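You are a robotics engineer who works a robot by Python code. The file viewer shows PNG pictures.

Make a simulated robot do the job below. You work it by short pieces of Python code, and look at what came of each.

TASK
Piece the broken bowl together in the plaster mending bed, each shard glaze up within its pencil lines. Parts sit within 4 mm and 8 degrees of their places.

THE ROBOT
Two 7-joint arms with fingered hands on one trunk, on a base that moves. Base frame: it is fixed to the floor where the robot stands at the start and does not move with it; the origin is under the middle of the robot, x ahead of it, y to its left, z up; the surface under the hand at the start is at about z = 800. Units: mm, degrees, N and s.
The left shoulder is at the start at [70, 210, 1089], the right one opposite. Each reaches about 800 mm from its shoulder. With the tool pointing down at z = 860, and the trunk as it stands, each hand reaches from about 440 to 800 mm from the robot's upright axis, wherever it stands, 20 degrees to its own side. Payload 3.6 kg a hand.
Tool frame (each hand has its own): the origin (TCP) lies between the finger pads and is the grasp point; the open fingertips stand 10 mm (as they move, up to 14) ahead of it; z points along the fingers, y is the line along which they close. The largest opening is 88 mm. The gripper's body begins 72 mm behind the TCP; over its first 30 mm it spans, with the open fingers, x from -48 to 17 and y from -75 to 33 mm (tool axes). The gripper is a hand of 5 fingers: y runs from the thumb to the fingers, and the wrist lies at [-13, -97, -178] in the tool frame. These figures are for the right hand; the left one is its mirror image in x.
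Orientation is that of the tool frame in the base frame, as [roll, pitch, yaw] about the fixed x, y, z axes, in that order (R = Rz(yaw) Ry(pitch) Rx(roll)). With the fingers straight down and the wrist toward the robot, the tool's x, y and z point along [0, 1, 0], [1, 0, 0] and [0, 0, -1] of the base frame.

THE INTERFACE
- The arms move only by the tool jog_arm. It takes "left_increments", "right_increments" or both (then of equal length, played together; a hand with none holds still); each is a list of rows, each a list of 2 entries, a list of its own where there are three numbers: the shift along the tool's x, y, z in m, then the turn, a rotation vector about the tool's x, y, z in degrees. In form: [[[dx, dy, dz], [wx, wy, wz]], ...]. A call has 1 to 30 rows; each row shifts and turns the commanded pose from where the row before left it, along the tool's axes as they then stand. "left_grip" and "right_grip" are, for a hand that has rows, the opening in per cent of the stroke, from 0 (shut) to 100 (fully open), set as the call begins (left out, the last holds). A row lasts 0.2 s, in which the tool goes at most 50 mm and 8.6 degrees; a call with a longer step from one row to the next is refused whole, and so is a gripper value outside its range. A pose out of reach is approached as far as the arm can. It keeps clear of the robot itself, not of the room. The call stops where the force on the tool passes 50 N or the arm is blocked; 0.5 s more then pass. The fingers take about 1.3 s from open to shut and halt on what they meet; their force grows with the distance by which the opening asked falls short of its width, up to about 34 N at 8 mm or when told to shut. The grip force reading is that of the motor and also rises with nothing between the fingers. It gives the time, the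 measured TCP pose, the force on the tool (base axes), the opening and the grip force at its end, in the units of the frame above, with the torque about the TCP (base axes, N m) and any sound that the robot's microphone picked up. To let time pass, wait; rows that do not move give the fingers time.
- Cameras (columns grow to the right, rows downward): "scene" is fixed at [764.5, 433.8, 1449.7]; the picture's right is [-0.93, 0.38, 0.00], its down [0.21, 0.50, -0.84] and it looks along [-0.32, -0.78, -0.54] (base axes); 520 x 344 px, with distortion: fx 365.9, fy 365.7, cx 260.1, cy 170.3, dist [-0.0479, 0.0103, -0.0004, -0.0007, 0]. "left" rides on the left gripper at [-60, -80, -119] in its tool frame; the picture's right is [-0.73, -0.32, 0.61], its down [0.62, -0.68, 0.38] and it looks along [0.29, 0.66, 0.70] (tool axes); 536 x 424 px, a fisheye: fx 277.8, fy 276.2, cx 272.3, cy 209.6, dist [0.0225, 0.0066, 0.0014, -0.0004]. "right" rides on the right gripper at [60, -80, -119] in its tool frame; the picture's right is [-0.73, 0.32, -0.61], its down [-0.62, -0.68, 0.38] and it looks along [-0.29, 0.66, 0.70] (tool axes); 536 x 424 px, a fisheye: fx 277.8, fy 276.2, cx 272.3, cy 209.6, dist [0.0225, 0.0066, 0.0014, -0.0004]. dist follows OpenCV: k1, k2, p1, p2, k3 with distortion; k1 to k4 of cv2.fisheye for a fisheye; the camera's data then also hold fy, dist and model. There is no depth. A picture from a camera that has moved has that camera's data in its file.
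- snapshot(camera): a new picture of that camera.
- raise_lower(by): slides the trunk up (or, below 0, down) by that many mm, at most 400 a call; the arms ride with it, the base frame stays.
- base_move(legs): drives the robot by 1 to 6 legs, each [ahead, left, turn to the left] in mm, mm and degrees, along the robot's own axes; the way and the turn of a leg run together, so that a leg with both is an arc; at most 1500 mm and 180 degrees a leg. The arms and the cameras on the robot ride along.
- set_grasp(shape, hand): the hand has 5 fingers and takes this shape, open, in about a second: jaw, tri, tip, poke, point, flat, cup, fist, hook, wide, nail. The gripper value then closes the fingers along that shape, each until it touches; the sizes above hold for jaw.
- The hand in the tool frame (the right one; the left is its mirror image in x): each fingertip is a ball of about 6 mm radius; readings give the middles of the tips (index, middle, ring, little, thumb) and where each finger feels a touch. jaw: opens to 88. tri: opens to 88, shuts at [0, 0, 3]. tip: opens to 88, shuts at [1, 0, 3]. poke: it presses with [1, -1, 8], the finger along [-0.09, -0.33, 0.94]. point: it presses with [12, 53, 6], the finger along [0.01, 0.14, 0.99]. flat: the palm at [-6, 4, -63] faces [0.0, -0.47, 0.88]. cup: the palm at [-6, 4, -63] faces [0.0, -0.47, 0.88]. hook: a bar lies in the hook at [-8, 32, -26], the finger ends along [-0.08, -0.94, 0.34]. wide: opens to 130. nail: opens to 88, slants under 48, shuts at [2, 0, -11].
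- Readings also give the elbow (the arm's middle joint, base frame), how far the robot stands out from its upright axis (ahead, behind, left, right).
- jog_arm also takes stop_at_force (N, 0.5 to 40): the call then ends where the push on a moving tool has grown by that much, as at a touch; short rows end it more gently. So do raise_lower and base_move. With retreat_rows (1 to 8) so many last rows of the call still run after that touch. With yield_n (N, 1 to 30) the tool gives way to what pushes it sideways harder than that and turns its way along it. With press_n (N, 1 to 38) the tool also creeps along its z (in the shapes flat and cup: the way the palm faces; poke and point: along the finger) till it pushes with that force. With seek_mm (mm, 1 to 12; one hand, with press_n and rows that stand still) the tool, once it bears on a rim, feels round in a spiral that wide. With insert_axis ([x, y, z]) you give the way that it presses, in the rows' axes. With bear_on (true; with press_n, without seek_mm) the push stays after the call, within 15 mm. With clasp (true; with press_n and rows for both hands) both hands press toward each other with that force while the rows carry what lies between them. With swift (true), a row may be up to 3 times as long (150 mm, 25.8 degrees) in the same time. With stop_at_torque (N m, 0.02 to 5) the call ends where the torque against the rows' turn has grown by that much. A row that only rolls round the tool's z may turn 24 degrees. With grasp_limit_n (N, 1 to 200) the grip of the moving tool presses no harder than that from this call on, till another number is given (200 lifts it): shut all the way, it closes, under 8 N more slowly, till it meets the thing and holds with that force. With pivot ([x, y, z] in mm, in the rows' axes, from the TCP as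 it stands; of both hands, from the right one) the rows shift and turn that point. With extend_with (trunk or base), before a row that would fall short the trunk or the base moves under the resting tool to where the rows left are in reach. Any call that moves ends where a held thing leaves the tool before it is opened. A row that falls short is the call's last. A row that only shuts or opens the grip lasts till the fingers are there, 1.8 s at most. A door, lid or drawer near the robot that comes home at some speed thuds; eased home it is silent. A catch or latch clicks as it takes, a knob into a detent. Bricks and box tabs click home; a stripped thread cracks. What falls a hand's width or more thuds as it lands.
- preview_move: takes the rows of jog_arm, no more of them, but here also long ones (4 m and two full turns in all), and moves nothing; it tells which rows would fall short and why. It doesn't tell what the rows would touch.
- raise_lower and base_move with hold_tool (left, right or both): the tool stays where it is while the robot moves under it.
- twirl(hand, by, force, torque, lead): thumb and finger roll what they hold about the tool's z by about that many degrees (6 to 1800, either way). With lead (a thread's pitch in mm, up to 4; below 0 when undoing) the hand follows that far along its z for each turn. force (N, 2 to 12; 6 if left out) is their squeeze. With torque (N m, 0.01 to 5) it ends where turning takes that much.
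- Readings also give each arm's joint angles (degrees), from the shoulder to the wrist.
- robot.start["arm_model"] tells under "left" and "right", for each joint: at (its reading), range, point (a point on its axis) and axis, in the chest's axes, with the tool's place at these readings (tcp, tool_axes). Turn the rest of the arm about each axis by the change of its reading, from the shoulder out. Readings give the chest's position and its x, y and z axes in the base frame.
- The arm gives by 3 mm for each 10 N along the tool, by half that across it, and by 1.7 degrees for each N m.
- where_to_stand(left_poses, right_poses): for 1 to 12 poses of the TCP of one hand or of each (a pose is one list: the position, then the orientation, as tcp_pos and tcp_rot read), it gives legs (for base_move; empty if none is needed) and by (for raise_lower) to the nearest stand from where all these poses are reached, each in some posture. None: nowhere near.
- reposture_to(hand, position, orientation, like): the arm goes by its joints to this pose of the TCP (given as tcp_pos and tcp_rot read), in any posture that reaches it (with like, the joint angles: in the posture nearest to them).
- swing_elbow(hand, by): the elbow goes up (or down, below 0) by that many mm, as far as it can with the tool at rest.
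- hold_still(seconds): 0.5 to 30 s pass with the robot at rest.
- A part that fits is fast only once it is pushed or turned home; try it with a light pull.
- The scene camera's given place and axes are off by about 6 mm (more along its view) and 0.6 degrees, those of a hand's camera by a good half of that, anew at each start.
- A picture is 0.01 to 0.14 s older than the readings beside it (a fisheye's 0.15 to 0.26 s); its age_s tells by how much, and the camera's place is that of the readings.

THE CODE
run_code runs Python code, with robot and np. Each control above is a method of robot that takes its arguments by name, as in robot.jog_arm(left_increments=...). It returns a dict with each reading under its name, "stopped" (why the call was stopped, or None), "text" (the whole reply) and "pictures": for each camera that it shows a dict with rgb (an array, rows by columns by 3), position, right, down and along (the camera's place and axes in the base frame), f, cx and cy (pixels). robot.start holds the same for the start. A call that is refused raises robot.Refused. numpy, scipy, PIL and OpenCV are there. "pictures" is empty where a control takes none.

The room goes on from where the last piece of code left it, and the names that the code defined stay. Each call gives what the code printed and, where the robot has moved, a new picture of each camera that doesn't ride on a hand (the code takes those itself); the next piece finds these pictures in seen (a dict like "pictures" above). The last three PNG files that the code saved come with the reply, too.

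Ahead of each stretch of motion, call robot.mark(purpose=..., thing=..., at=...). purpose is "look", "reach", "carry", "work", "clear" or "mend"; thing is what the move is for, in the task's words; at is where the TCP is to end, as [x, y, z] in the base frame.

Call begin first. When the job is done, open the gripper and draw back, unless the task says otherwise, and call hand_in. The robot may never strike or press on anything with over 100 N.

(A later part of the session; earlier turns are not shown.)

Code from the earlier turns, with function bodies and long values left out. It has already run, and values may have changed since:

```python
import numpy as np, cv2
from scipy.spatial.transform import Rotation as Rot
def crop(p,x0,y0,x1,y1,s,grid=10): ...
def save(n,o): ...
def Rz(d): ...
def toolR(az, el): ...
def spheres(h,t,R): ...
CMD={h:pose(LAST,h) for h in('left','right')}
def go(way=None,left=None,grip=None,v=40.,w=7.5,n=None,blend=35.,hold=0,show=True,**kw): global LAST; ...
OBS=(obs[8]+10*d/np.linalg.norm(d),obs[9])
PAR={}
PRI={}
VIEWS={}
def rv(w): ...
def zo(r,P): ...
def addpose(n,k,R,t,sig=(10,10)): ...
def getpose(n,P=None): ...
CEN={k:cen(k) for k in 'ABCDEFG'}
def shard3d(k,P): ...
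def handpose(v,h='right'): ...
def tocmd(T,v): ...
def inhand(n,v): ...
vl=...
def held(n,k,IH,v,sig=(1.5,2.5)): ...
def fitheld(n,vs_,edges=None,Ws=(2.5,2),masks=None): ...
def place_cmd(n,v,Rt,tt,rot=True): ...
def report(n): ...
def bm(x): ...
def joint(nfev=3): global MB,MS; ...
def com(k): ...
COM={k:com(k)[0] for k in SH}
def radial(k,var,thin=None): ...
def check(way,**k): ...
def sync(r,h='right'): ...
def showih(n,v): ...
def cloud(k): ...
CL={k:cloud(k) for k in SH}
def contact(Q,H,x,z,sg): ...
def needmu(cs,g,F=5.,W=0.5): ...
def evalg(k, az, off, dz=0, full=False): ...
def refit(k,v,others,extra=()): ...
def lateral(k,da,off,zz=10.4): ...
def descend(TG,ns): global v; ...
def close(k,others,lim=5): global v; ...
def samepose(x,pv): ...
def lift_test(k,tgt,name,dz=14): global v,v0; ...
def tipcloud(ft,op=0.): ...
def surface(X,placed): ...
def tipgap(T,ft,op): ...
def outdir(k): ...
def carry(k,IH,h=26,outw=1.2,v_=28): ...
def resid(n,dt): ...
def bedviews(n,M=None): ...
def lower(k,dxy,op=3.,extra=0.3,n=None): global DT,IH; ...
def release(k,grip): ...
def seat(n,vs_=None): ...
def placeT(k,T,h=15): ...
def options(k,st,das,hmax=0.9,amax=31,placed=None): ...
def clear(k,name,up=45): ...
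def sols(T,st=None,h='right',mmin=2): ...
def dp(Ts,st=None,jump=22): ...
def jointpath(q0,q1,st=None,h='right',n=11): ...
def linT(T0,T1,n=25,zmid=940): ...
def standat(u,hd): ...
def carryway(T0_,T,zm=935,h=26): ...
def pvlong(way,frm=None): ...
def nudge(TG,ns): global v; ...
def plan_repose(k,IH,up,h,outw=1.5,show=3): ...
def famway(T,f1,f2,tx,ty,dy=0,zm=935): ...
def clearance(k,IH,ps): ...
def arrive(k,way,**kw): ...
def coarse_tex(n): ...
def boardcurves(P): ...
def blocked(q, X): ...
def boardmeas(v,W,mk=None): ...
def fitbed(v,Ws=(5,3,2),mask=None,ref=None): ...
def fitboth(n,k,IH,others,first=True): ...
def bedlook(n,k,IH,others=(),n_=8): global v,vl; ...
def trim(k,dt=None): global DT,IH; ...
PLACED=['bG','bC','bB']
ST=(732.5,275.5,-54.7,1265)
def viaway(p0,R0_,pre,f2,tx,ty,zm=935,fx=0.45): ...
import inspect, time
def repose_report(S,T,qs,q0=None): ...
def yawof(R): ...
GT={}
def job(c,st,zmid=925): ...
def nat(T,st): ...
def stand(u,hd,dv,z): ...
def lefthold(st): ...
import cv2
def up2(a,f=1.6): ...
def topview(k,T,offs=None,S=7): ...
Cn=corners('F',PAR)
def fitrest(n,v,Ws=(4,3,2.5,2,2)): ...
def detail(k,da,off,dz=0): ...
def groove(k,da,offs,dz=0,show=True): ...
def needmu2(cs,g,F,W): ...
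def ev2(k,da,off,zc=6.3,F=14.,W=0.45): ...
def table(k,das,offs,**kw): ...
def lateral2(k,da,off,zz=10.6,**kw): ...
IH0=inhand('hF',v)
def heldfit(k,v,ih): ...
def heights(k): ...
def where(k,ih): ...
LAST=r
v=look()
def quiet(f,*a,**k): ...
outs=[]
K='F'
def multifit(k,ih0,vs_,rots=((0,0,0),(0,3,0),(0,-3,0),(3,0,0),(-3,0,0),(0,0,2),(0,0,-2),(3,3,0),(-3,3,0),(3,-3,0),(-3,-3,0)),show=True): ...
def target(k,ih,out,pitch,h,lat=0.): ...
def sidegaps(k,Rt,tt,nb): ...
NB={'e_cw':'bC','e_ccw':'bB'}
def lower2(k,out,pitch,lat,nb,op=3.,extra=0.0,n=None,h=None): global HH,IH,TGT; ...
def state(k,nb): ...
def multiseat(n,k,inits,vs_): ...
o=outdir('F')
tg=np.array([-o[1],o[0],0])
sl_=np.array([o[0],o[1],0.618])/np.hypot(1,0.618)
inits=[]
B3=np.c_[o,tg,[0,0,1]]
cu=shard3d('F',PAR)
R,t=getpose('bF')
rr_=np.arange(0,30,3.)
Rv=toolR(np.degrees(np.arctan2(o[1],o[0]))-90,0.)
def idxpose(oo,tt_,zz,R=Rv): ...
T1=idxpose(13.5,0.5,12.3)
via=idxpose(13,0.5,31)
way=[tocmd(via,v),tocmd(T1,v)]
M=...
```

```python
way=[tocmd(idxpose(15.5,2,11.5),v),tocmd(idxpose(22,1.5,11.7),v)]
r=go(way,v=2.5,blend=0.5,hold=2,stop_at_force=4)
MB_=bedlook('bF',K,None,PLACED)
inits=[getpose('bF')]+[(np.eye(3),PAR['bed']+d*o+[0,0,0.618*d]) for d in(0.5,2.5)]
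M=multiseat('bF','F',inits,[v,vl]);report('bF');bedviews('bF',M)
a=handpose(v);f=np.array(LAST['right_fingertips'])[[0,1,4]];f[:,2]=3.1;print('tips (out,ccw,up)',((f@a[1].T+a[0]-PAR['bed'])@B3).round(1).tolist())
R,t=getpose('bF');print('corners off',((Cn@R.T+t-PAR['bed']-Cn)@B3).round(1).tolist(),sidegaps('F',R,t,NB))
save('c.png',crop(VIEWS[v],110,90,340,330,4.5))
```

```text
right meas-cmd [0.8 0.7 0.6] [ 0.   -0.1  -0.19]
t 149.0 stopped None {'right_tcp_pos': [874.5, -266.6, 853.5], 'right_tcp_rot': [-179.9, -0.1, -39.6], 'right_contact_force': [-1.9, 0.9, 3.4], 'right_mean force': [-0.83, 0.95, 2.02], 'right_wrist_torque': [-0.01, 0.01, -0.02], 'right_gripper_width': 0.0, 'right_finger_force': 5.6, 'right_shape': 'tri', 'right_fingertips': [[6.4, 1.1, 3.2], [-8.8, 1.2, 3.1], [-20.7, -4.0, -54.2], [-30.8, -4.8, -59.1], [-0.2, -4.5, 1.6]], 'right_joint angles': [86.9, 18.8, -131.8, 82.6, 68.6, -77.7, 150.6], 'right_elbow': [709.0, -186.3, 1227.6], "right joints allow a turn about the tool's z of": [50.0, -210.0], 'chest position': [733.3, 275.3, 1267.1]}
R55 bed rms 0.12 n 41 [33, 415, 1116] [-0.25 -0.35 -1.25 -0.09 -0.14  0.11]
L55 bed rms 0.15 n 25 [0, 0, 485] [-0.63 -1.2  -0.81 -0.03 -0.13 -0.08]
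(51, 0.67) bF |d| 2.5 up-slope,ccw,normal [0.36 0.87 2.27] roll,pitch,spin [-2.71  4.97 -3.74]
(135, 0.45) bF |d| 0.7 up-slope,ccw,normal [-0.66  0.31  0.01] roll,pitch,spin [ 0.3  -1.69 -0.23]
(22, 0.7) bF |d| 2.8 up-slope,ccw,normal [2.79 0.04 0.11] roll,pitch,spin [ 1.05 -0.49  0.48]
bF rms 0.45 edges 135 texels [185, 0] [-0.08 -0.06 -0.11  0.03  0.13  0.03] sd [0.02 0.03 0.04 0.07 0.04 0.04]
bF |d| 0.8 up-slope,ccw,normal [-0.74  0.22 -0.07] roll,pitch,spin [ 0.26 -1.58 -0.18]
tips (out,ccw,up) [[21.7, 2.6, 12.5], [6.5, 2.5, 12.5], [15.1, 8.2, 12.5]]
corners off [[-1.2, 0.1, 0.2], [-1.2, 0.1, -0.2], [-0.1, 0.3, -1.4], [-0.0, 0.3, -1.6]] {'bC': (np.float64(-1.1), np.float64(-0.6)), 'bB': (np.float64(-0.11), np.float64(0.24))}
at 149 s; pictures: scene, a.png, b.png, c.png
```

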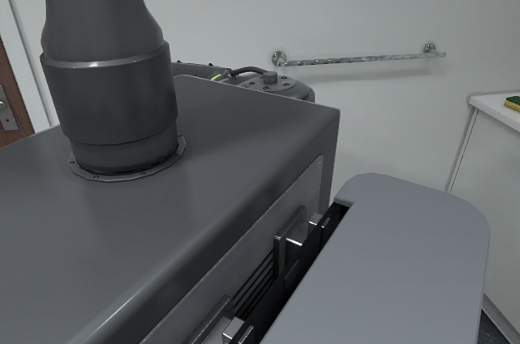

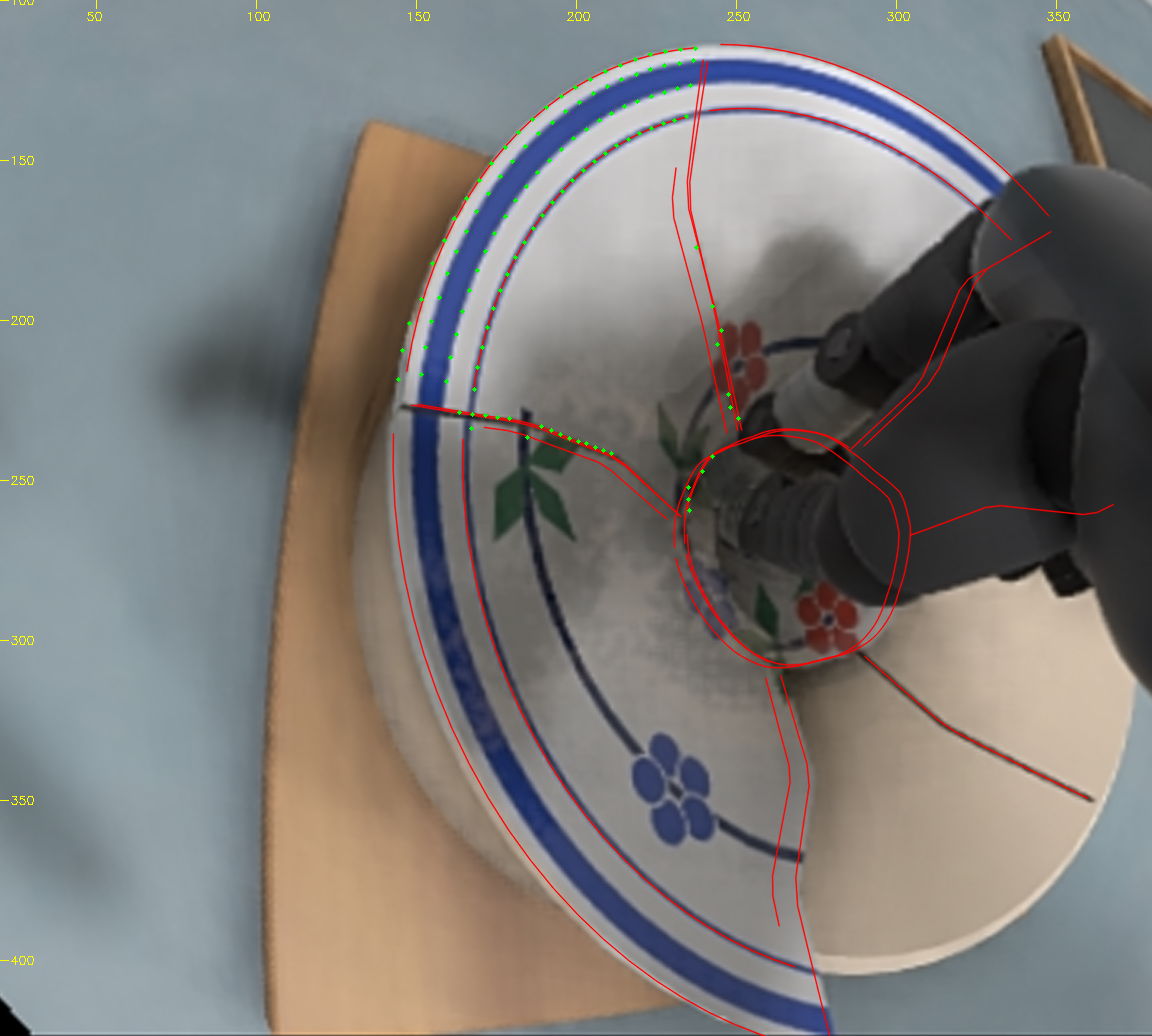

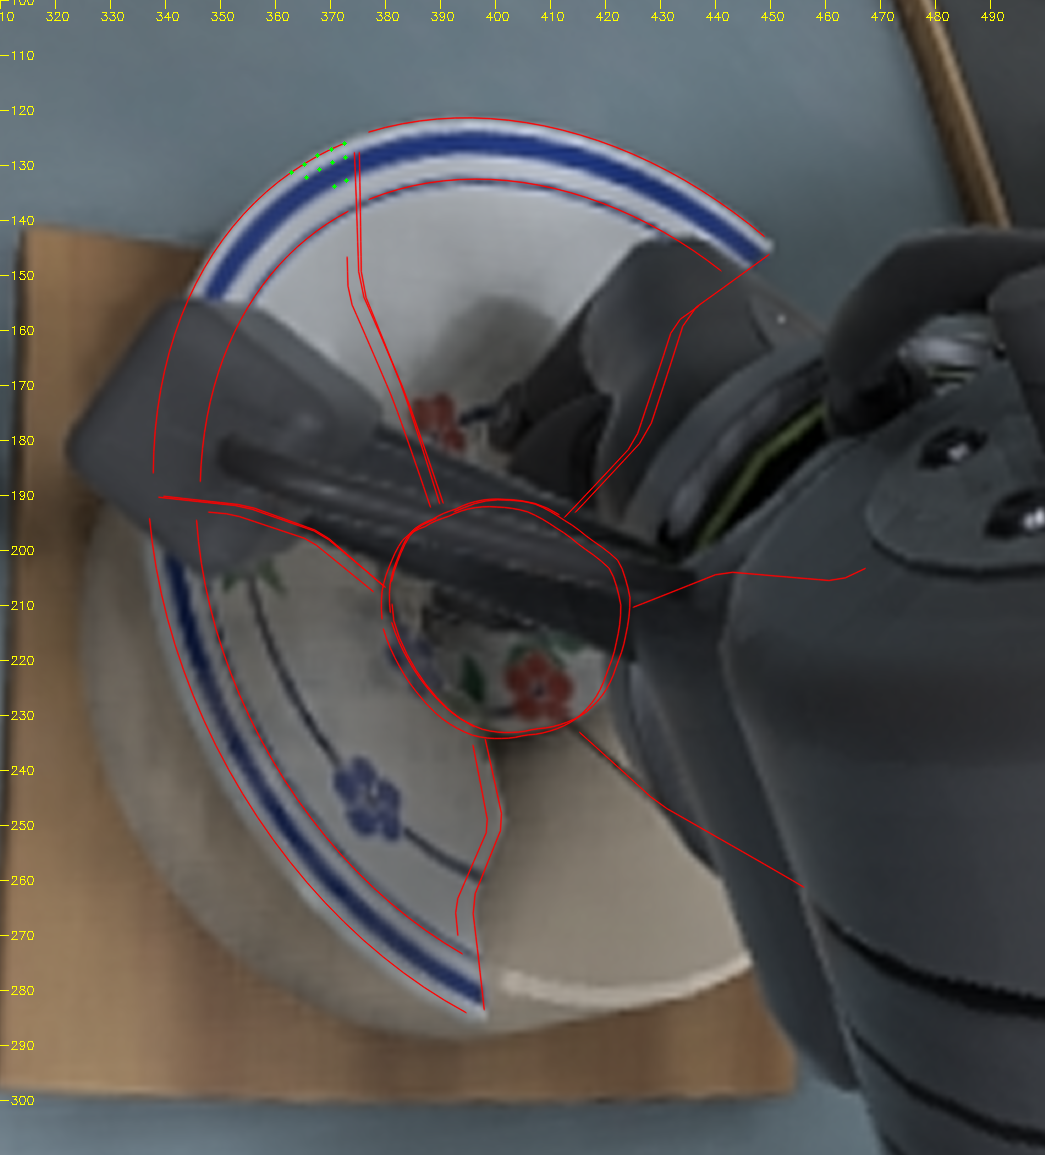

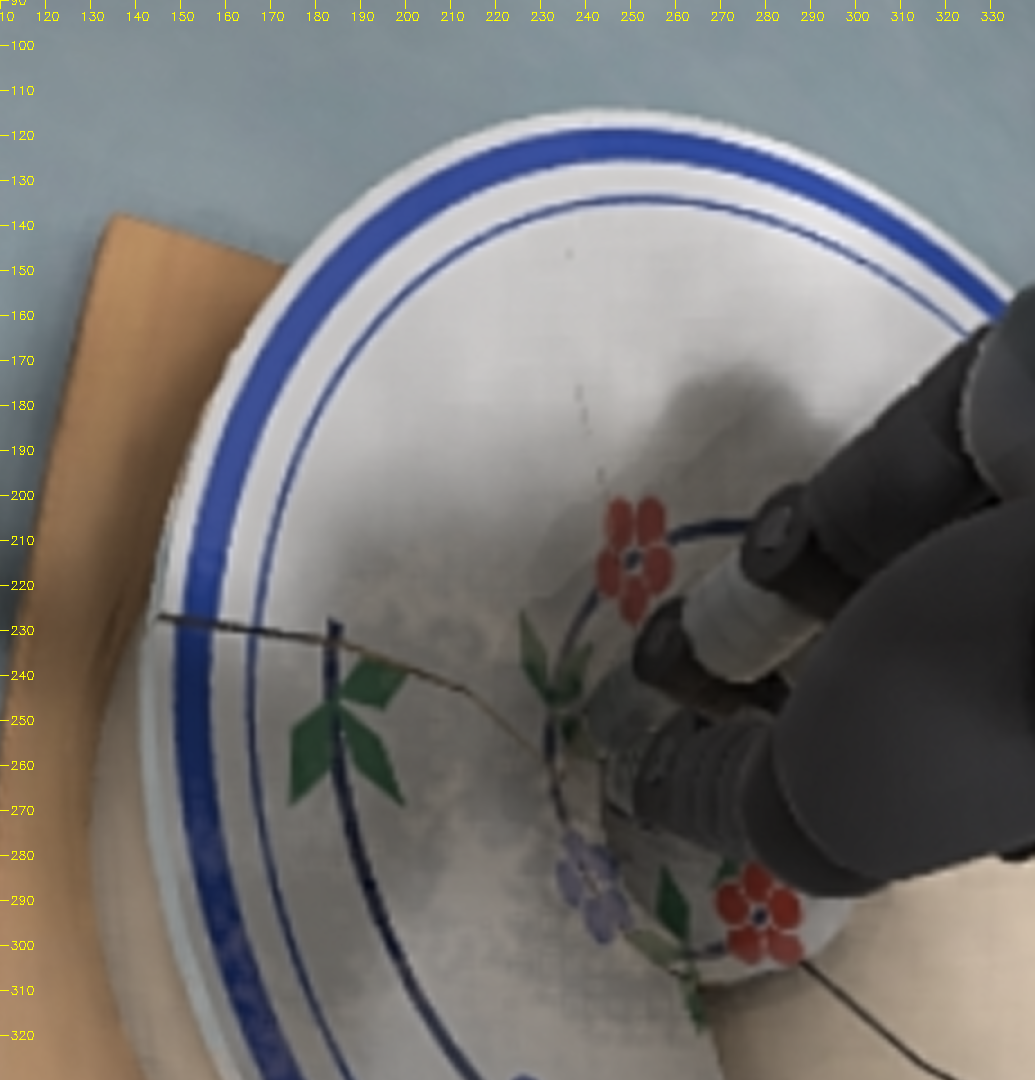

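```python
p0,R0_=CMD['right'];Rc=toolR(yawof(R0_)+18,0.)
way=[(p0-3*o+[0,0,10],R0_),(p0+[-45,12,60],Rc)]
if check(way,v=25,blend=8):
    robot.mark(purpose='clear',thing='flared wall shard',at=[float(a) for a in way[-1][0]])
    r=go(way,v=25,blend=8,hold=1)
    MB_=bedlook('bF',K,None,PLACED)
    M=multiseat('bF','F',[getpose('bF'),(np.eye(3),PAR['bed'])],[v,vl]);PLACED.append('bF')
    for n in('bC','bB'):PRI[n]=(PAR[n].copy(),np.array([2,2,2,2,2,2.]));quiet(fitheld,n,[v,vl])
    for n in PLACED:report(n)
    bedviews('bF',M)
```

```text
every row is in reach
right meas-cmd [-1.3  0.1  1.7] [-0.07 -0.19  0.11]
t 150.6 stopped None {'right_tcp_pos': [827.4, -255.2, 914.6], 'right_tcp_rot': [-180.0, -0.2, -21.3], 'right_contact_force': [-0.6, 0.0, 0.8], 'right_wrist_torque': [-0.04, -0.05, 0.01], 'right_gripper_width': 0.0, 'right_finger_force': 5.9, 'right_shape': 'tri', 'right_fingertips': [[6.4, 1.1, 3.2], [-8.8, 1.2, 3.1], [-20.7, -4.0, -54.2], [-30.8, -4.8, -59.1], [-0.2, -4.5, 1.6]], 'right_joint angles': [99.7, 31.2, -137.8, 108.1, 56.7, -75.4, 146.2], 'right_elbow': [641.7, -203.1, 1293.7], "right joints allow a turn about the tool's z of": [60.0, -90.0], 'chest position': [733.6, 275.0, 1271.5]}
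R56 bed rms 0.1 n 67 [1011, 919, 1117] [-0.12  0.35 -0.46  0.04 -0.13 -0.33]
L56 bed rms 0.15 n 96 [1011, 919, 1117] [-0.8  -0.71 -0.43 -0.06 -0.1  -0.11]
(209, 0.41) bF |d| 0.7 up-slope,ccw,normal [-0.53 -0.4  -0.23] roll,pitch,spin [-1.02 -2.37 -0.62]
(209, 0.4) bF |d| 0.6 up-slope,ccw,normal [-0.54 -0.3  -0.12] roll,pitch,spin [-0.89 -2.1  -0.53]
bF rms 0.39 edges 208 texels [185, 185] [-0.02 -0.04 -0.01 -0.07 -0.08 -0.08] sd [0.03 0.03 0.06 0.15 0.09 0.06]
bG offset [ 0.56 -0.01 -0.99] turn [ 0.26 -0.06  0.35]
bC |d| 1.0 up-slope,ccw,normal [-0.94  0.28  0.26] roll,pitch,spin [0.2  0.02 0.14]
bB |d| 1.0 up-slope,ccw,normal [-0.03  0.95 -0.13] roll,pitch,spin [ 0.76 -0.79  0.01]
bF |d| 0.6 up-slope,ccw,normal [-0.53 -0.35 -0.13] roll,pitch,spin [-0.93 -2.21 -0.59]
at 151 s; pictures: scene, a.png, b.png, c.png
```

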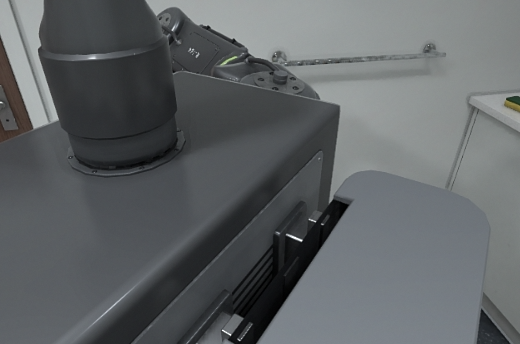

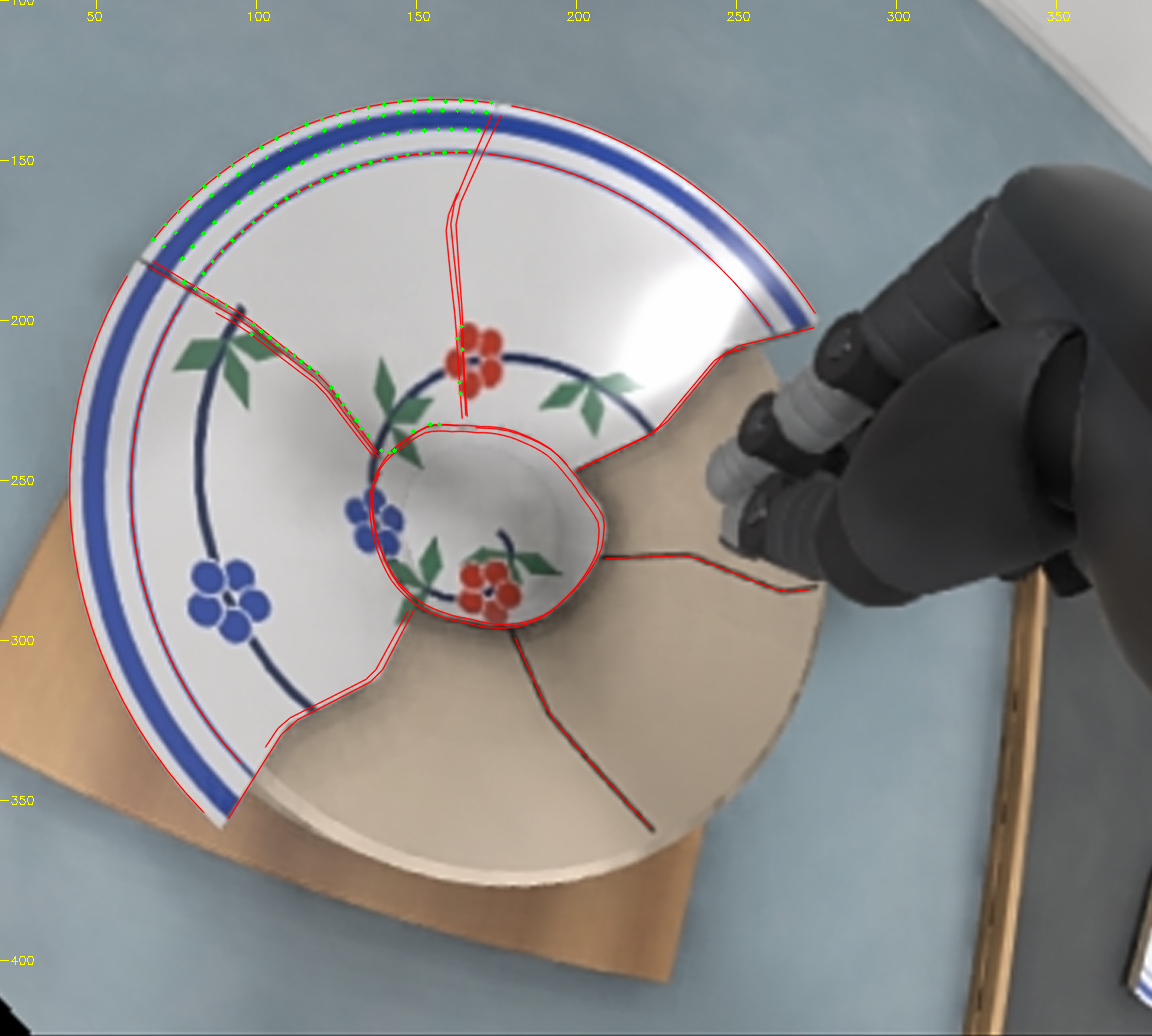

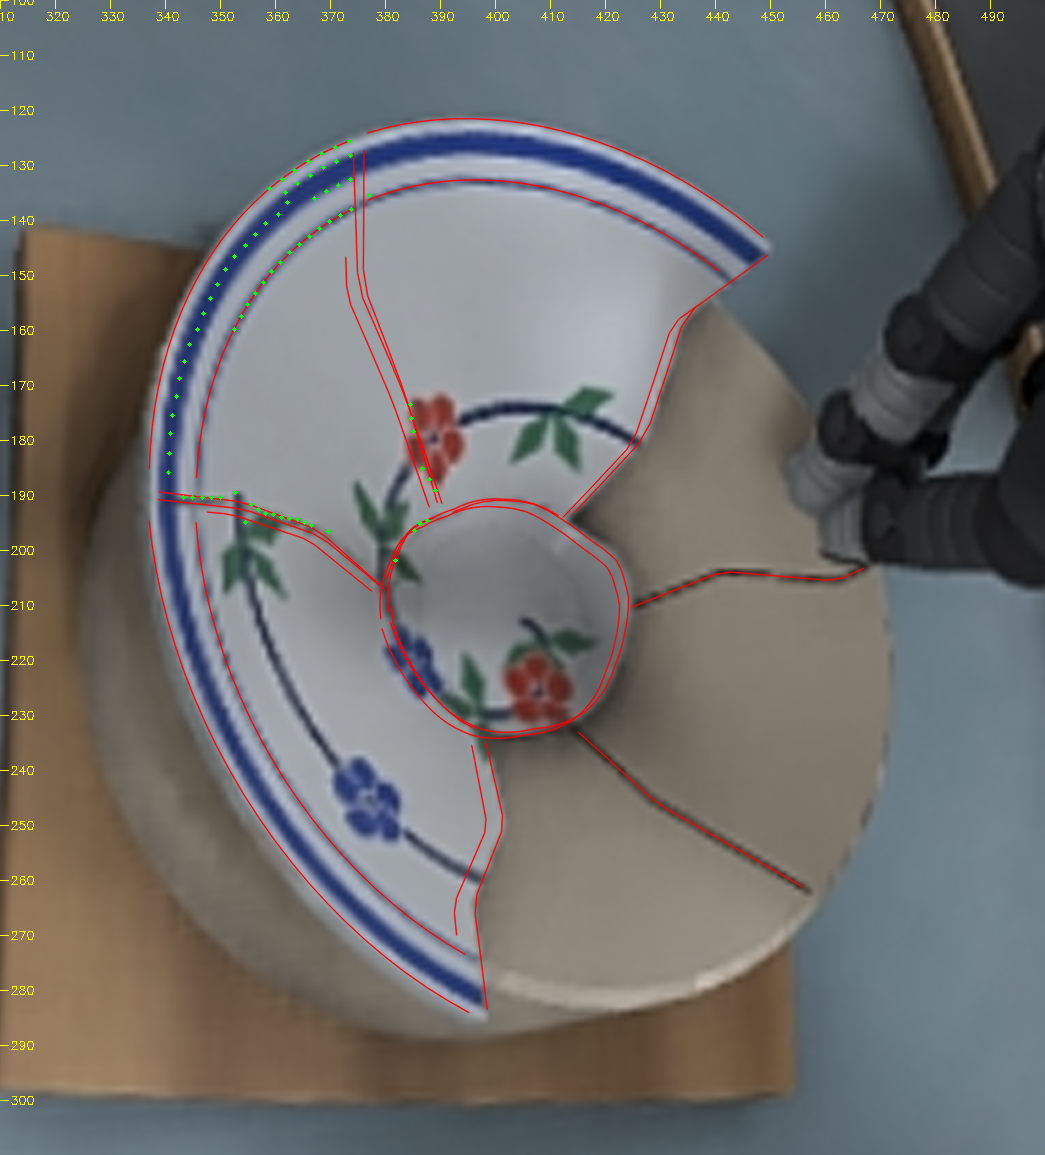

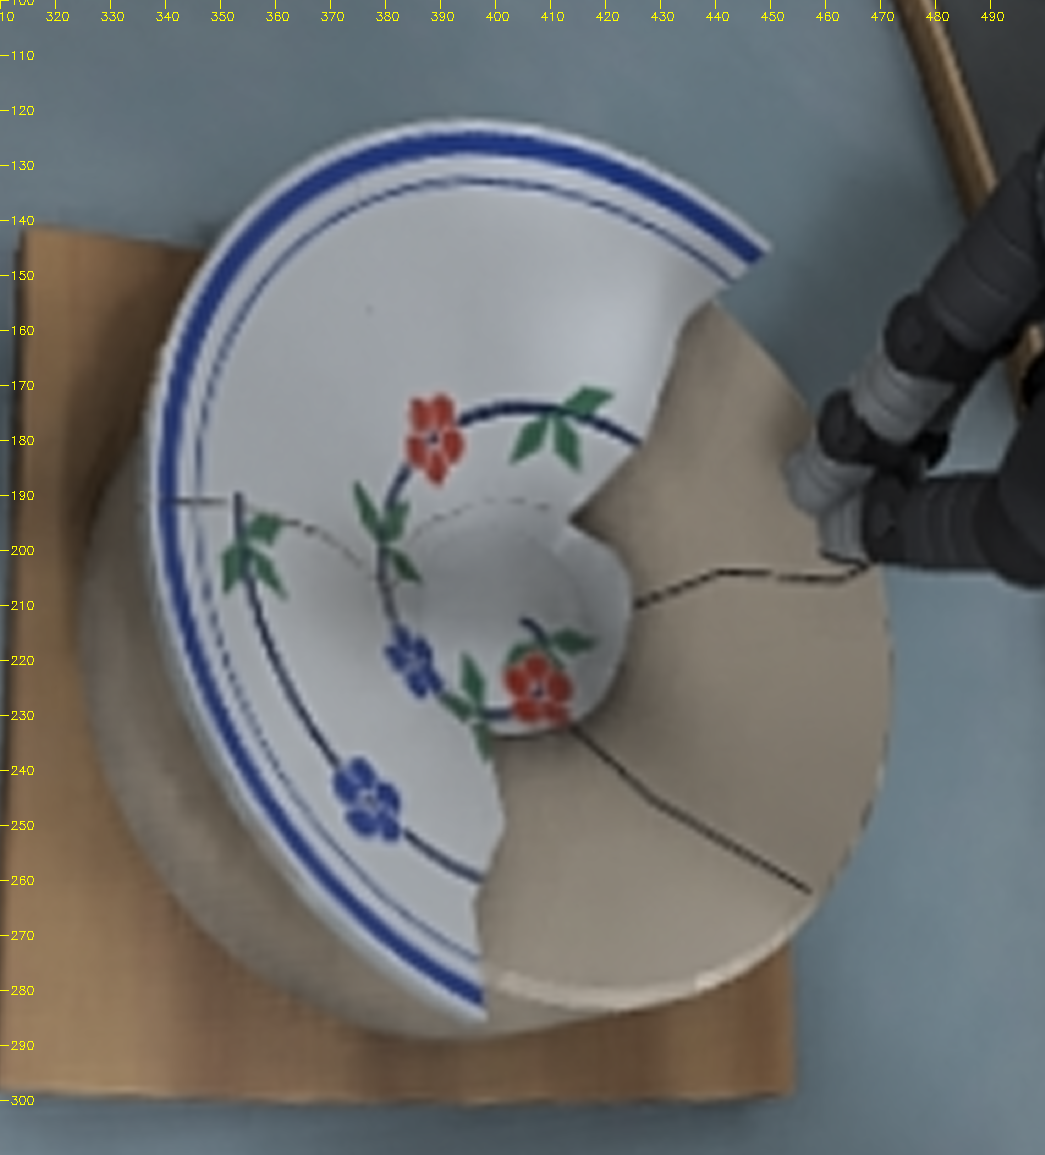

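```python
ims=[]
for k,da,off in(('D',85,5),('A',265,3),('E',270,0)):
    T,info=lateral2(k,da,off,10.2,zc=7.3,F=5.);print(k,info);im=topview(k,T,S=6);R,t=getpose('t'+k);cu=shard3d(k,PAR)
    for e in('e_cw','e_ccw','e_rim','e_in'):
        X=cu[e]@R.T+t;Xb=cu[e+'_b']@R.T+t;Y=(X-T[0])@T[1]
        for i in np.linspace(0,len(X)-1,7 if e!='e_in' else 2).astype(int):cv2.putText(im,'%.1f'%(X[i,2]-PAR['zt'][0]),(int((55+Y[i,0])*6)-10,int((55-Y[i,1])*6)-4),cv2.FONT_HERSHEY_SIMPLEX,0.45,(255,255,0),1)
    ims.append(im)
save('a.png',np.hstack(ims))
print('E');table('E',list(range(255,290,5))+list(range(75,110,5)),range(-36,37,4),zc=7.3,F=7.)
```

```text
D {'ang': array([8., 9., 8.]), 'wd': np.float64(62.0), 'h': array([0.74, 0.61, 0.74]), 'r': array([70.8, 69.8, 81. ]), 'y': array([-37. ,  35.5,  37. ])}
A {'ang': array([16., 17., 17.]), 'wd': np.float64(61.9), 'h': array([0.48, 0.39, 0.43]), 'r': array([66.7, 69.8, 57.6]), 'y': array([-37. ,  37. ,  33.9])}
E {'ang': array([41., 32., 41.]), 'wd': np.float64(74.5), 'h': array([0.04, 0.04, 0.  ]), 'r': array([73.1, 79.3, 68. ]), 'y': array([-43.3,  43.3,  37.6])}
E
          -36      -32      -28      -24      -20      -16      -12       -8       -4        0        4        8       12       16       20       24       28       32       36
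 255     -     77/1.00  67/1.00  60/1.00  53/1.00  51/0.87     -        -        -        -     50/0.43  53/0.57  54/0.87  54/0.87  55/0.91  58/0.96  58/0.96  40/1.00  37/0.91
 260     -        -     66/1.00  57/1.00     -        -        -        -        -     46/0.22  48/0.35  50/0.48  48/0.87  49/0.87  50/0.91  49/0.91  34/0.96  34/0.96  34/0.91
 265     -        -     64/1.00     -        -        -        -        -        -     44/0.09  46/0.26  46/0.39  47/0.52  44/0.87  45/0.87  46/0.91  27/0.91  28/0.96  28/1.00
 270     -        -        -        -        -        -        -        -     40/0.13  41/0.04  42/0.13  43/0.30  42/0.43  41/0.87  41/0.87  42/0.91  42/0.91  27/0.96  30/0.96
 275     -        -        -        -        -        -        -        -     36/0.09  36/0.13  41/0.22  40/0.35  41/0.43  42/0.52  46/0.87  47/0.87  48/0.91  49/0.96  32/0.96
 280     -        -        -        -        -        -        -        -     32/0.13  33/0.22  33/0.30  46/0.39  45/0.52  45/0.61  41/0.87  52/0.87  53/0.91  53/0.91  37/0.96
 285     -     68/1.00  62/1.00     -        -        -        -     45/0.83  31/0.57  31/0.30  37/0.39  38/0.48  50/0.57  50/0.65  50/0.87  55/0.87  58/0.91  58/0.96  41/0.96
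  75  56/0.96  55/0.96  54/0.91  52/0.91  59/0.87  56/0.61  52/0.48  52/0.35  42/0.22     -        -        -        -        -        -     56/1.00  61/1.00  68/1.00     -   
  80  39/0.96  49/0.91  48/0.91  47/0.87  54/0.87  51/0.57  50/0.43  48/0.30  49/0.17     -        -        -        -        -        -        -        -        -        -   
  85  33/0.96  43/0.96  44/0.91  41/0.87  45/0.83  47/0.61  47/0.48  46/0.39  45/0.26  43/0.13     -        -        -        -        -        -        -        -        -   
  90  30/0.96  29/0.96  38/0.91  38/0.87  49/0.87  50/0.65  49/0.57  48/0.43  41/0.35  41/0.22     -        -        -        -        -        -        -        -        -   
  95  29/1.00  26/0.96  35/0.91  53/0.91  53/0.87  53/0.83  54/0.61  38/0.52  39/0.39  37/0.30  36/0.22     -        -        -        -        -     63/1.00     -        -   
 100  31/0.96  32/0.96  31/0.96  61/0.91  59/0.91  60/0.87  31/0.83  34/0.57  33/0.48  34/0.39  33/0.30     -        -        -        -     57/1.00  67/1.00     -        -   
 105  37/0.91  39/1.00  69/0.96  68/0.91  65/0.91  45/0.87  36/0.83  36/0.65  38/0.52  37/0.48  37/0.35     -        -        -     55/1.00  59/1.00  67/1.00  79/1.00     -
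at 151 s; pictures: a.png
```

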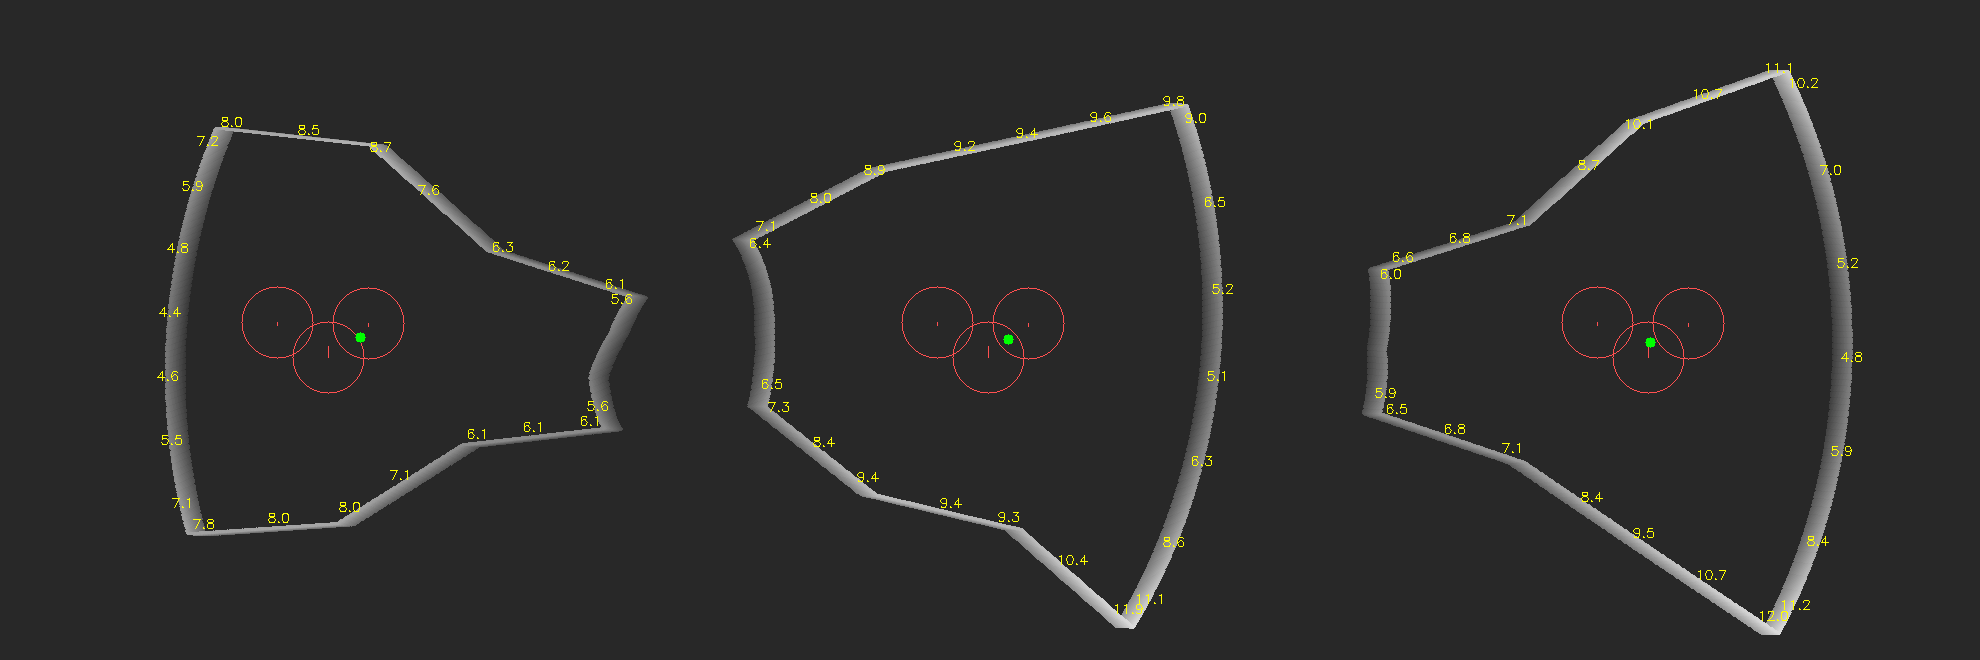

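```python
print([k for k in VIEWS if k[0]=='R'][-12:])
ihs={}
for nm in('R48','R49','R50','R51'):
    quiet(multifit,'F',IH0 if nm=='R48' else outs[0][2] if False else (rv(np.array([-7.4,-1.5,0.4]))@IH0[0],IH0[0]@CEN['F']+IH0[1]+[1,-2.3,2.1]-rv(np.array([-7.4,-1.5,0.4]))@IH0[0]@CEN['F']),[nm],rots=((0,0,0),(0,-3,0),(2,0,0)),show=False)
    _,s=quiet(fitheld,'hF',[nm]);i2=inhand('hF',nm);ihs[nm]=i2
    print(nm,s.split()[2:5],(i2[0]@CEN['F']+i2[1]-IH0[0]@CEN['F']-IH0[1]).round(2),np.degrees(Rot.from_matrix(i2[0]@IH0[0].T).as_rotvec()).round(2))
a,b=[VIEWS[x]['rgb'].astype(float) for x in('R49','R50')]
d=np.clip(128+3*(b-a),0,255).astype(np.uint8)[140:320,120:320]
save('a.png',cv2.resize(d,None,fx=5,fy=5,interpolation=cv2.INTER_CUBIC))
```

```text
['R45', 'R46', 'R47', 'R48', 'R49', 'R50', 'R51', 'R52', 'R53', 'R54', 'R55', 'R56']
R48 ['0.21', 'edges', '137'] [ 0.01 -0.11 -0.2 ] [ 0.21 -0.04  0.02]
R49 ['0.16', 'edges', '140'] [ 1.06 -2.24  2.03] [-7.32 -1.59  0.63]
R50 ['0.17', 'edges', '140'] [ 0.97 -2.31  2.08] [-7.38 -1.62  0.4 ]
R51 ['0.18', 'edges', '137'] [ 1.36 -1.61  5.04] [-8.52 -6.69  1.02]
at 151 s; pictures: a.png
```

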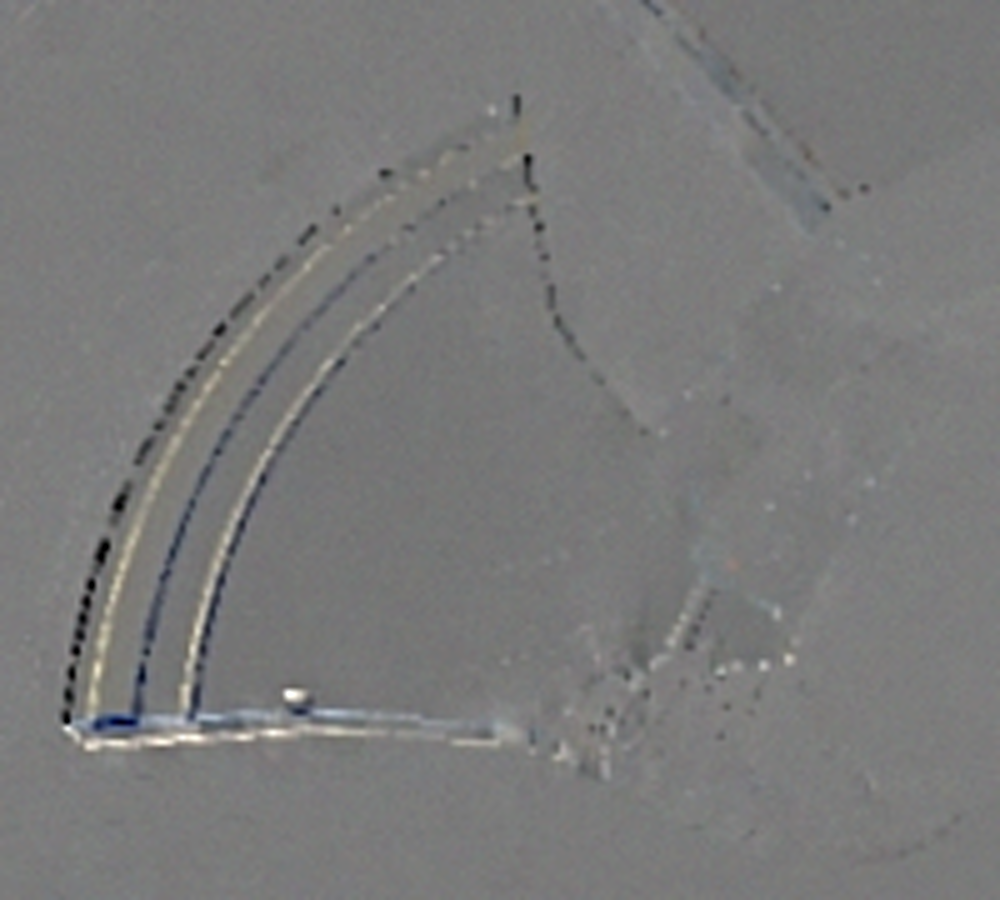

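```python
def ev3(k,da,off,zt_=7.7,zf=7.1,F=5.,W=0.45,cache={}):
    key=(k,da,tuple(PAR['t'+k]))
    if key not in cache:
        az=radial(k,'in')[1]['az']+da;R,t=getpose('t'+k);c=R@COM[k]+t;B=Rz(az-90);o=np.r_[c[:2],PAR['zt'][0]]
        cache.clear();cache[key]=((CL[k][0]@R.T+t-o)@B,B,o,c)
    Q,B,o,c=cache[key];m=np.abs(Q[:,0]-off)<14;Q=Q[m];H=CL[k][1][m]
    cs=[contact(Q,H,off,zt_,-1),contact(Q,H,off-7.1,zf,1),contact(Q,H,off+7.1,zf,1)]
    if any(a is None for a in cs):return None
    return needmu2(cs,B.T@(c-o),F,W),cs,max(cs[1][2][1],cs[2][2][1])-cs[0][2][1]-12,B,o
for das,offs in((range(272,292,2),range(-12,9,2)),(range(92,110,2),range(-14,9,2))):
    print('    ',*['%11d'%o_ for o_ in offs])
    for da in das:
        row=[]
        for off in offs:
            e=ev3('E',da,off);row.append('     -     ' if e is None or e[2]>86 else '%3d/%.2f/%2d'%(e[0].max(),max(c[3] for c in e[1]),e[2]))
        print('%4d'%da,*row)
def det3(k,da,off,**kw):
    e=ev3(k,da,off,**kw);print(k,da,off,e[0].round(),round(e[2],1))
    for c in e[1]:print('   p',c[0].round(1),'n',c[1].round(2),'h',round(c[3],2))
det3('E',282,-2);det3('E',100,-4);det3('E',100,2)
```

```text
-12         -10          -8          -6          -4          -2           0           2           4           6           8
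 272      -       36/0.04/84  38/0.04/82  40/0.04/80  40/0.09/78  39/0.13/76  39/0.17/74  39/0.22/72  42/0.26/69  42/0.30/67  39/0.39/65
 274  35/0.35/85  36/0.17/84  37/0.04/82  39/0.04/80  38/0.09/78  37/0.17/76  39/0.22/74  38/0.26/72  41/0.30/70  40/0.35/67  40/0.39/65
 276  37/0.48/83  38/0.30/83  36/0.13/82  37/0.09/80  38/0.13/78  37/0.17/76  38/0.22/74  36/0.30/72  39/0.35/70  42/0.39/68  43/0.43/66
 278  50/0.65/81  37/0.48/82  36/0.30/81  34/0.13/80  34/0.17/79  35/0.22/77  36/0.26/74  36/0.30/72  34/0.39/70  43/0.43/68  45/0.48/66
 280  50/0.78/80  45/0.61/80  34/0.48/80  33/0.30/80  33/0.22/79  33/0.26/77  33/0.30/75  34/0.35/73  34/0.39/71  39/0.43/69  46/0.48/66
 282  52/0.91/80  47/0.74/78  45/0.61/79  35/0.43/79  34/0.26/79  34/0.26/78  34/0.35/76  35/0.39/74  34/0.43/71  35/0.48/69  47/0.52/67
 284  51/1.00/80  48/0.87/78  46/0.74/77  44/0.61/78  32/0.43/78  33/0.30/78  33/0.35/76  35/0.39/74  37/0.48/72  36/0.52/70  38/0.57/68
 286  42/1.00/80  50/1.00/78  48/0.87/76  45/0.74/76  39/0.57/77  31/0.43/77  31/0.39/77  31/0.43/75  39/0.48/73  39/0.52/71  39/0.57/69
 288  31/1.00/80  41/1.00/79  46/0.96/77  43/0.83/75  40/0.70/75  36/0.57/76  30/0.43/76  29/0.48/76  34/0.52/74  41/0.57/72  39/0.61/70
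 290  31/1.00/80  30/1.00/79  42/1.00/77  45/0.96/75  42/0.83/74  38/0.70/75  33/0.57/75  30/0.48/76  29/0.52/75  37/0.57/74  42/0.65/71
             -14         -12         -10          -8          -6          -4          -2           0           2           4           6           8
  92  51/0.57/56  52/0.52/60  53/0.48/63  49/0.43/67  41/0.39/69  40/0.30/72  41/0.26/74  40/0.22/76  38/0.17/78  38/0.13/80  39/0.13/82  40/0.13/84
  94  55/0.61/57  54/0.57/60  54/0.52/64  40/0.43/67  41/0.39/69  40/0.35/71  38/0.30/73  38/0.26/75  37/0.22/77  38/0.13/79  38/0.13/81  40/0.13/83
  96  54/0.78/57  55/0.57/61  41/0.52/64  39/0.48/66  37/0.43/68  38/0.39/71  38/0.35/73  36/0.30/75  36/0.22/77  36/0.17/79  37/0.13/81  36/0.09/83
  98  55/0.78/58  52/0.61/61  37/0.57/64  36/0.52/66  36/0.48/68  37/0.39/70  36/0.35/72  35/0.30/75  36/0.26/77  35/0.22/79  35/0.17/81  35/0.13/83
 100  59/0.83/59  36/0.61/62  35/0.57/64  36/0.52/66  35/0.48/68  35/0.43/70  35/0.39/72  35/0.35/74  34/0.30/77  33/0.26/79  35/0.17/81  35/0.13/83
 102  45/0.83/59  34/0.78/62  35/0.61/64  35/0.57/66  35/0.52/68  34/0.48/70  33/0.43/72  33/0.39/75  35/0.35/77  34/0.26/79  34/0.22/81  34/0.17/83
 104  36/0.83/60  35/0.83/62  36/0.61/64  35/0.57/66  36/0.52/68  35/0.48/70  37/0.43/73  36/0.39/75  37/0.35/77  36/0.30/79  37/0.26/81  33/0.26/83
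 106  38/0.83/60  38/0.83/62  39/0.78/64  37/0.61/66  38/0.57/69  39/0.52/71  37/0.48/73  37/0.43/75  38/0.39/77  39/0.35/80  32/0.30/81  34/0.43/82
 108  41/0.83/60  41/0.83/63  41/0.83/65  40/0.61/67  41/0.57/69  41/0.52/71  40/0.48/74  41/0.43/76  40/0.39/78  31/0.35/80  32/0.43/81  33/0.61/81
E 282 -2 [34. 17. 34.] 78.0
   p [ -3.8 -33.3   6. ] n [-0.38  0.85 -0.37] h 0.26
   p [-10.3  48.4   6.9] n [-0.27 -0.96 -0.05] h 0.09
   p [ 2.7 40.4  6.2] n [-0.51 -0.84 -0.19] h 0.04
E 100 -4 [32. 35. 36.] 70.7
   p [ -1.8 -40.1   6.8] n [ 0.49  0.85 -0.19] h 0.17
   p [-9.2 27.8  5.5] n [ 0.41 -0.84 -0.35] h 0.43
   p [ 5.1 34.8  5.5] n [ 0.43 -0.84 -0.35] h 0.09
E 100 2 [32. 34. 33.] 77.0
   p [  4.2 -43.5   6.8] n [ 0.48  0.85 -0.19] h 0.13
   p [-3.2 30.7  5.6] n [ 0.41 -0.85 -0.33] h 0.3
   p [11.  37.6  5.8] n [ 0.41 -0.87 -0.29] h 0.0
at 151 s; pictures: none, as the robot has not moved
```

```python
CS=[('D',85,5),('A',265,3),('E',282,-2),('E',100,2),('E',267,30),('E',92,-30)]
for c in CS:
    T,info=lateral2(*c,10.2,zc=7.3,F=5.);Tq=placeT(c[0],T,13);GT[c]=(T,Tq);s=spheres('right',*Tq);sl=spheres('left',*OBS);cl=(np.linalg.norm(s[:,None,:3]-sl[None,:,:3],axis=2)-s[:,None,3]-sl[None,:,3]).min()
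    print(c,round(yawof(T[1])),round(yawof(Tq[1])),T[0].round(),Tq[0].round(),'left clear',round(cl))
def anyb(T,st):
    Q,m,E=sols(T,st,mmin=-10);return m.max() if len(m) else -99
res=[];t=time.time()
for hd in(-62,-55,-47,-40,-33):
  for u in(350,400,450,500,550):
    for dv in(0,40):
      for z in(1265,1300,1335,1370,1400):
        st=stand(u,hd,dv,z);lh=lefthold(st)
        if lh<5:continue
        mm=[(round(anyb(GT[c][0],st)),round(anyb(GT[c][1],st))) for c in CS]
        sc=min(min(mm[0]),min(mm[1]),max(min(a) for a in mm[2:4]),lh+5);res.append((round(sc),hd,u,dv,z,mm,round(lh)))
res.sort(key=lambda a:-a[0]);print(time.time()-t)
for a in res[:20]:print(a)
print('here',[(round(anyb(GT[c][0],ST)),round(anyb(GT[c][1],ST))) for c in CS])
```

```text
('D', 85, 5) -85 -72 [ 364. -232.  817.] [ 800. -285.  887.] left clear 85
('A', 265, 3) -17 54 [ 523. -141.  817.] [ 814. -230.  881.] left clear 120
('E', 282, -2) -3 8 [ 507. -400.  817.] [ 869. -200.  885.] left clear 75
('E', 100, 2) 175 -174 [ 502. -400.  817.] [ 865. -200.  885.] left clear 43
('E', 267, 30) -18 -5 [ 492. -431.  817.] [ 861. -228.  867.] left clear 88
('E', 92, -30) 167 180 [ 490. -431.  817.] [ 860. -228.  867.] left clear 61
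5.673338890075684
(7, -40, 450, 0, 1300, [(28, 14), (22, 11), (-99, 37), (31, 7), (-99, 43), (-2, 11)], 11)
(7, -40, 450, 0, 1335, [(30, 17), (26, 12), (-99, 36), (20, 7), (-99, 43), (-99, 13)], 8)
(7, -40, 500, 0, 1265, [(23, 12), (12, 8), (-99, 34), (31, 7), (-99, 41), (11, 11)], 12)
(7, -40, 500, 0, 1300, [(20, 16), (17, 11), (-99, 35), (27, 7), (-99, 42), (-99, 12)], 10)
(6, -47, 500, 0, 1335, [(15, 21), (27, 11), (-99, 33), (7, 6), (-99, 39), (-99, 11)], 18)
(6, -47, 550, 0, 1265, [(16, 14), (13, 6), (-99, 29), (28, 6), (-99, 36), (-99, 10)], 17)
(6, -40, 400, 0, 1300, [(29, 12), (28, 10), (-99, 38), (31, 6), (-99, 44), (5, 7)], 9)
(6, -40, 450, 0, 1265, [(23, 11), (20, 9), (-99, 36), (31, 6), (-99, 43), (18, 11)], 13)
(5, -47, 450, 0, 1335, [(35, 18), (34, 9), (-99, 34), (13, 5), (-99, 40), (-99, 10)], 19)
(4, -47, 400, 0, 1335, [(40, 16), (42, 6), (-99, 34), (14, 4), (-99, 40), (-99, 3)], 18)
(4, -47, 500, 0, 1300, [(28, 16), (24, 9), (-99, 33), (24, 4), (-99, 39), (-99, 9)], 20)
(3, -62, 500, 0, 1300, [(39, 16), (43, 4), (-99, 28), (10, 3), (-99, 34), (-99, 2)], 40)
(3, -62, 550, 0, 1300, [(21, 18), (34, 5), (-99, 27), (3, 3), (-99, 32), (-99, 3)], 35)
(3, -55, 500, 0, 1300, [(35, 16), (34, 7), (-99, 30), (18, 3), (-99, 36), (-99, 5)], 31)
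(3, -55, 550, 0, 1300, [(13, 19), (25, 7), (-99, 28), (11, 3), (-99, 34), (-99, 7)], 27)
(3, -47, 400, 0, 1300, [(37, 11), (41, 7), (-99, 35), (28, 3), (-99, 41), (-99, 4)], 21)
(3, -47, 450, 0, 1265, [(30, 11), (33, 7), (-99, 34), (33, 3), (-99, 39), (11, 7)], 23)
(3, -47, 450, 0, 1300, [(33, 13), (31, 8), (-99, 34), (27, 3), (-99, 40), (-99, 8)], 21)
(3, -47, 500, 0, 1265, [(28, 11), (23, 7), (-99, 31), (33, 3), (-99, 38), (3, 7)], 21)
(3, -47, 500, 40, 1265, [(27, 10), (23, 3), (-99, 25), (10, 7), (-99, 31), (-99, 12)], 12)
here [(40, 5), (35, -4), (-99, 32), (28, -2), (-99, 37), (-99, -99)]
at 151 s; pictures: none, as the robot has not moved
```

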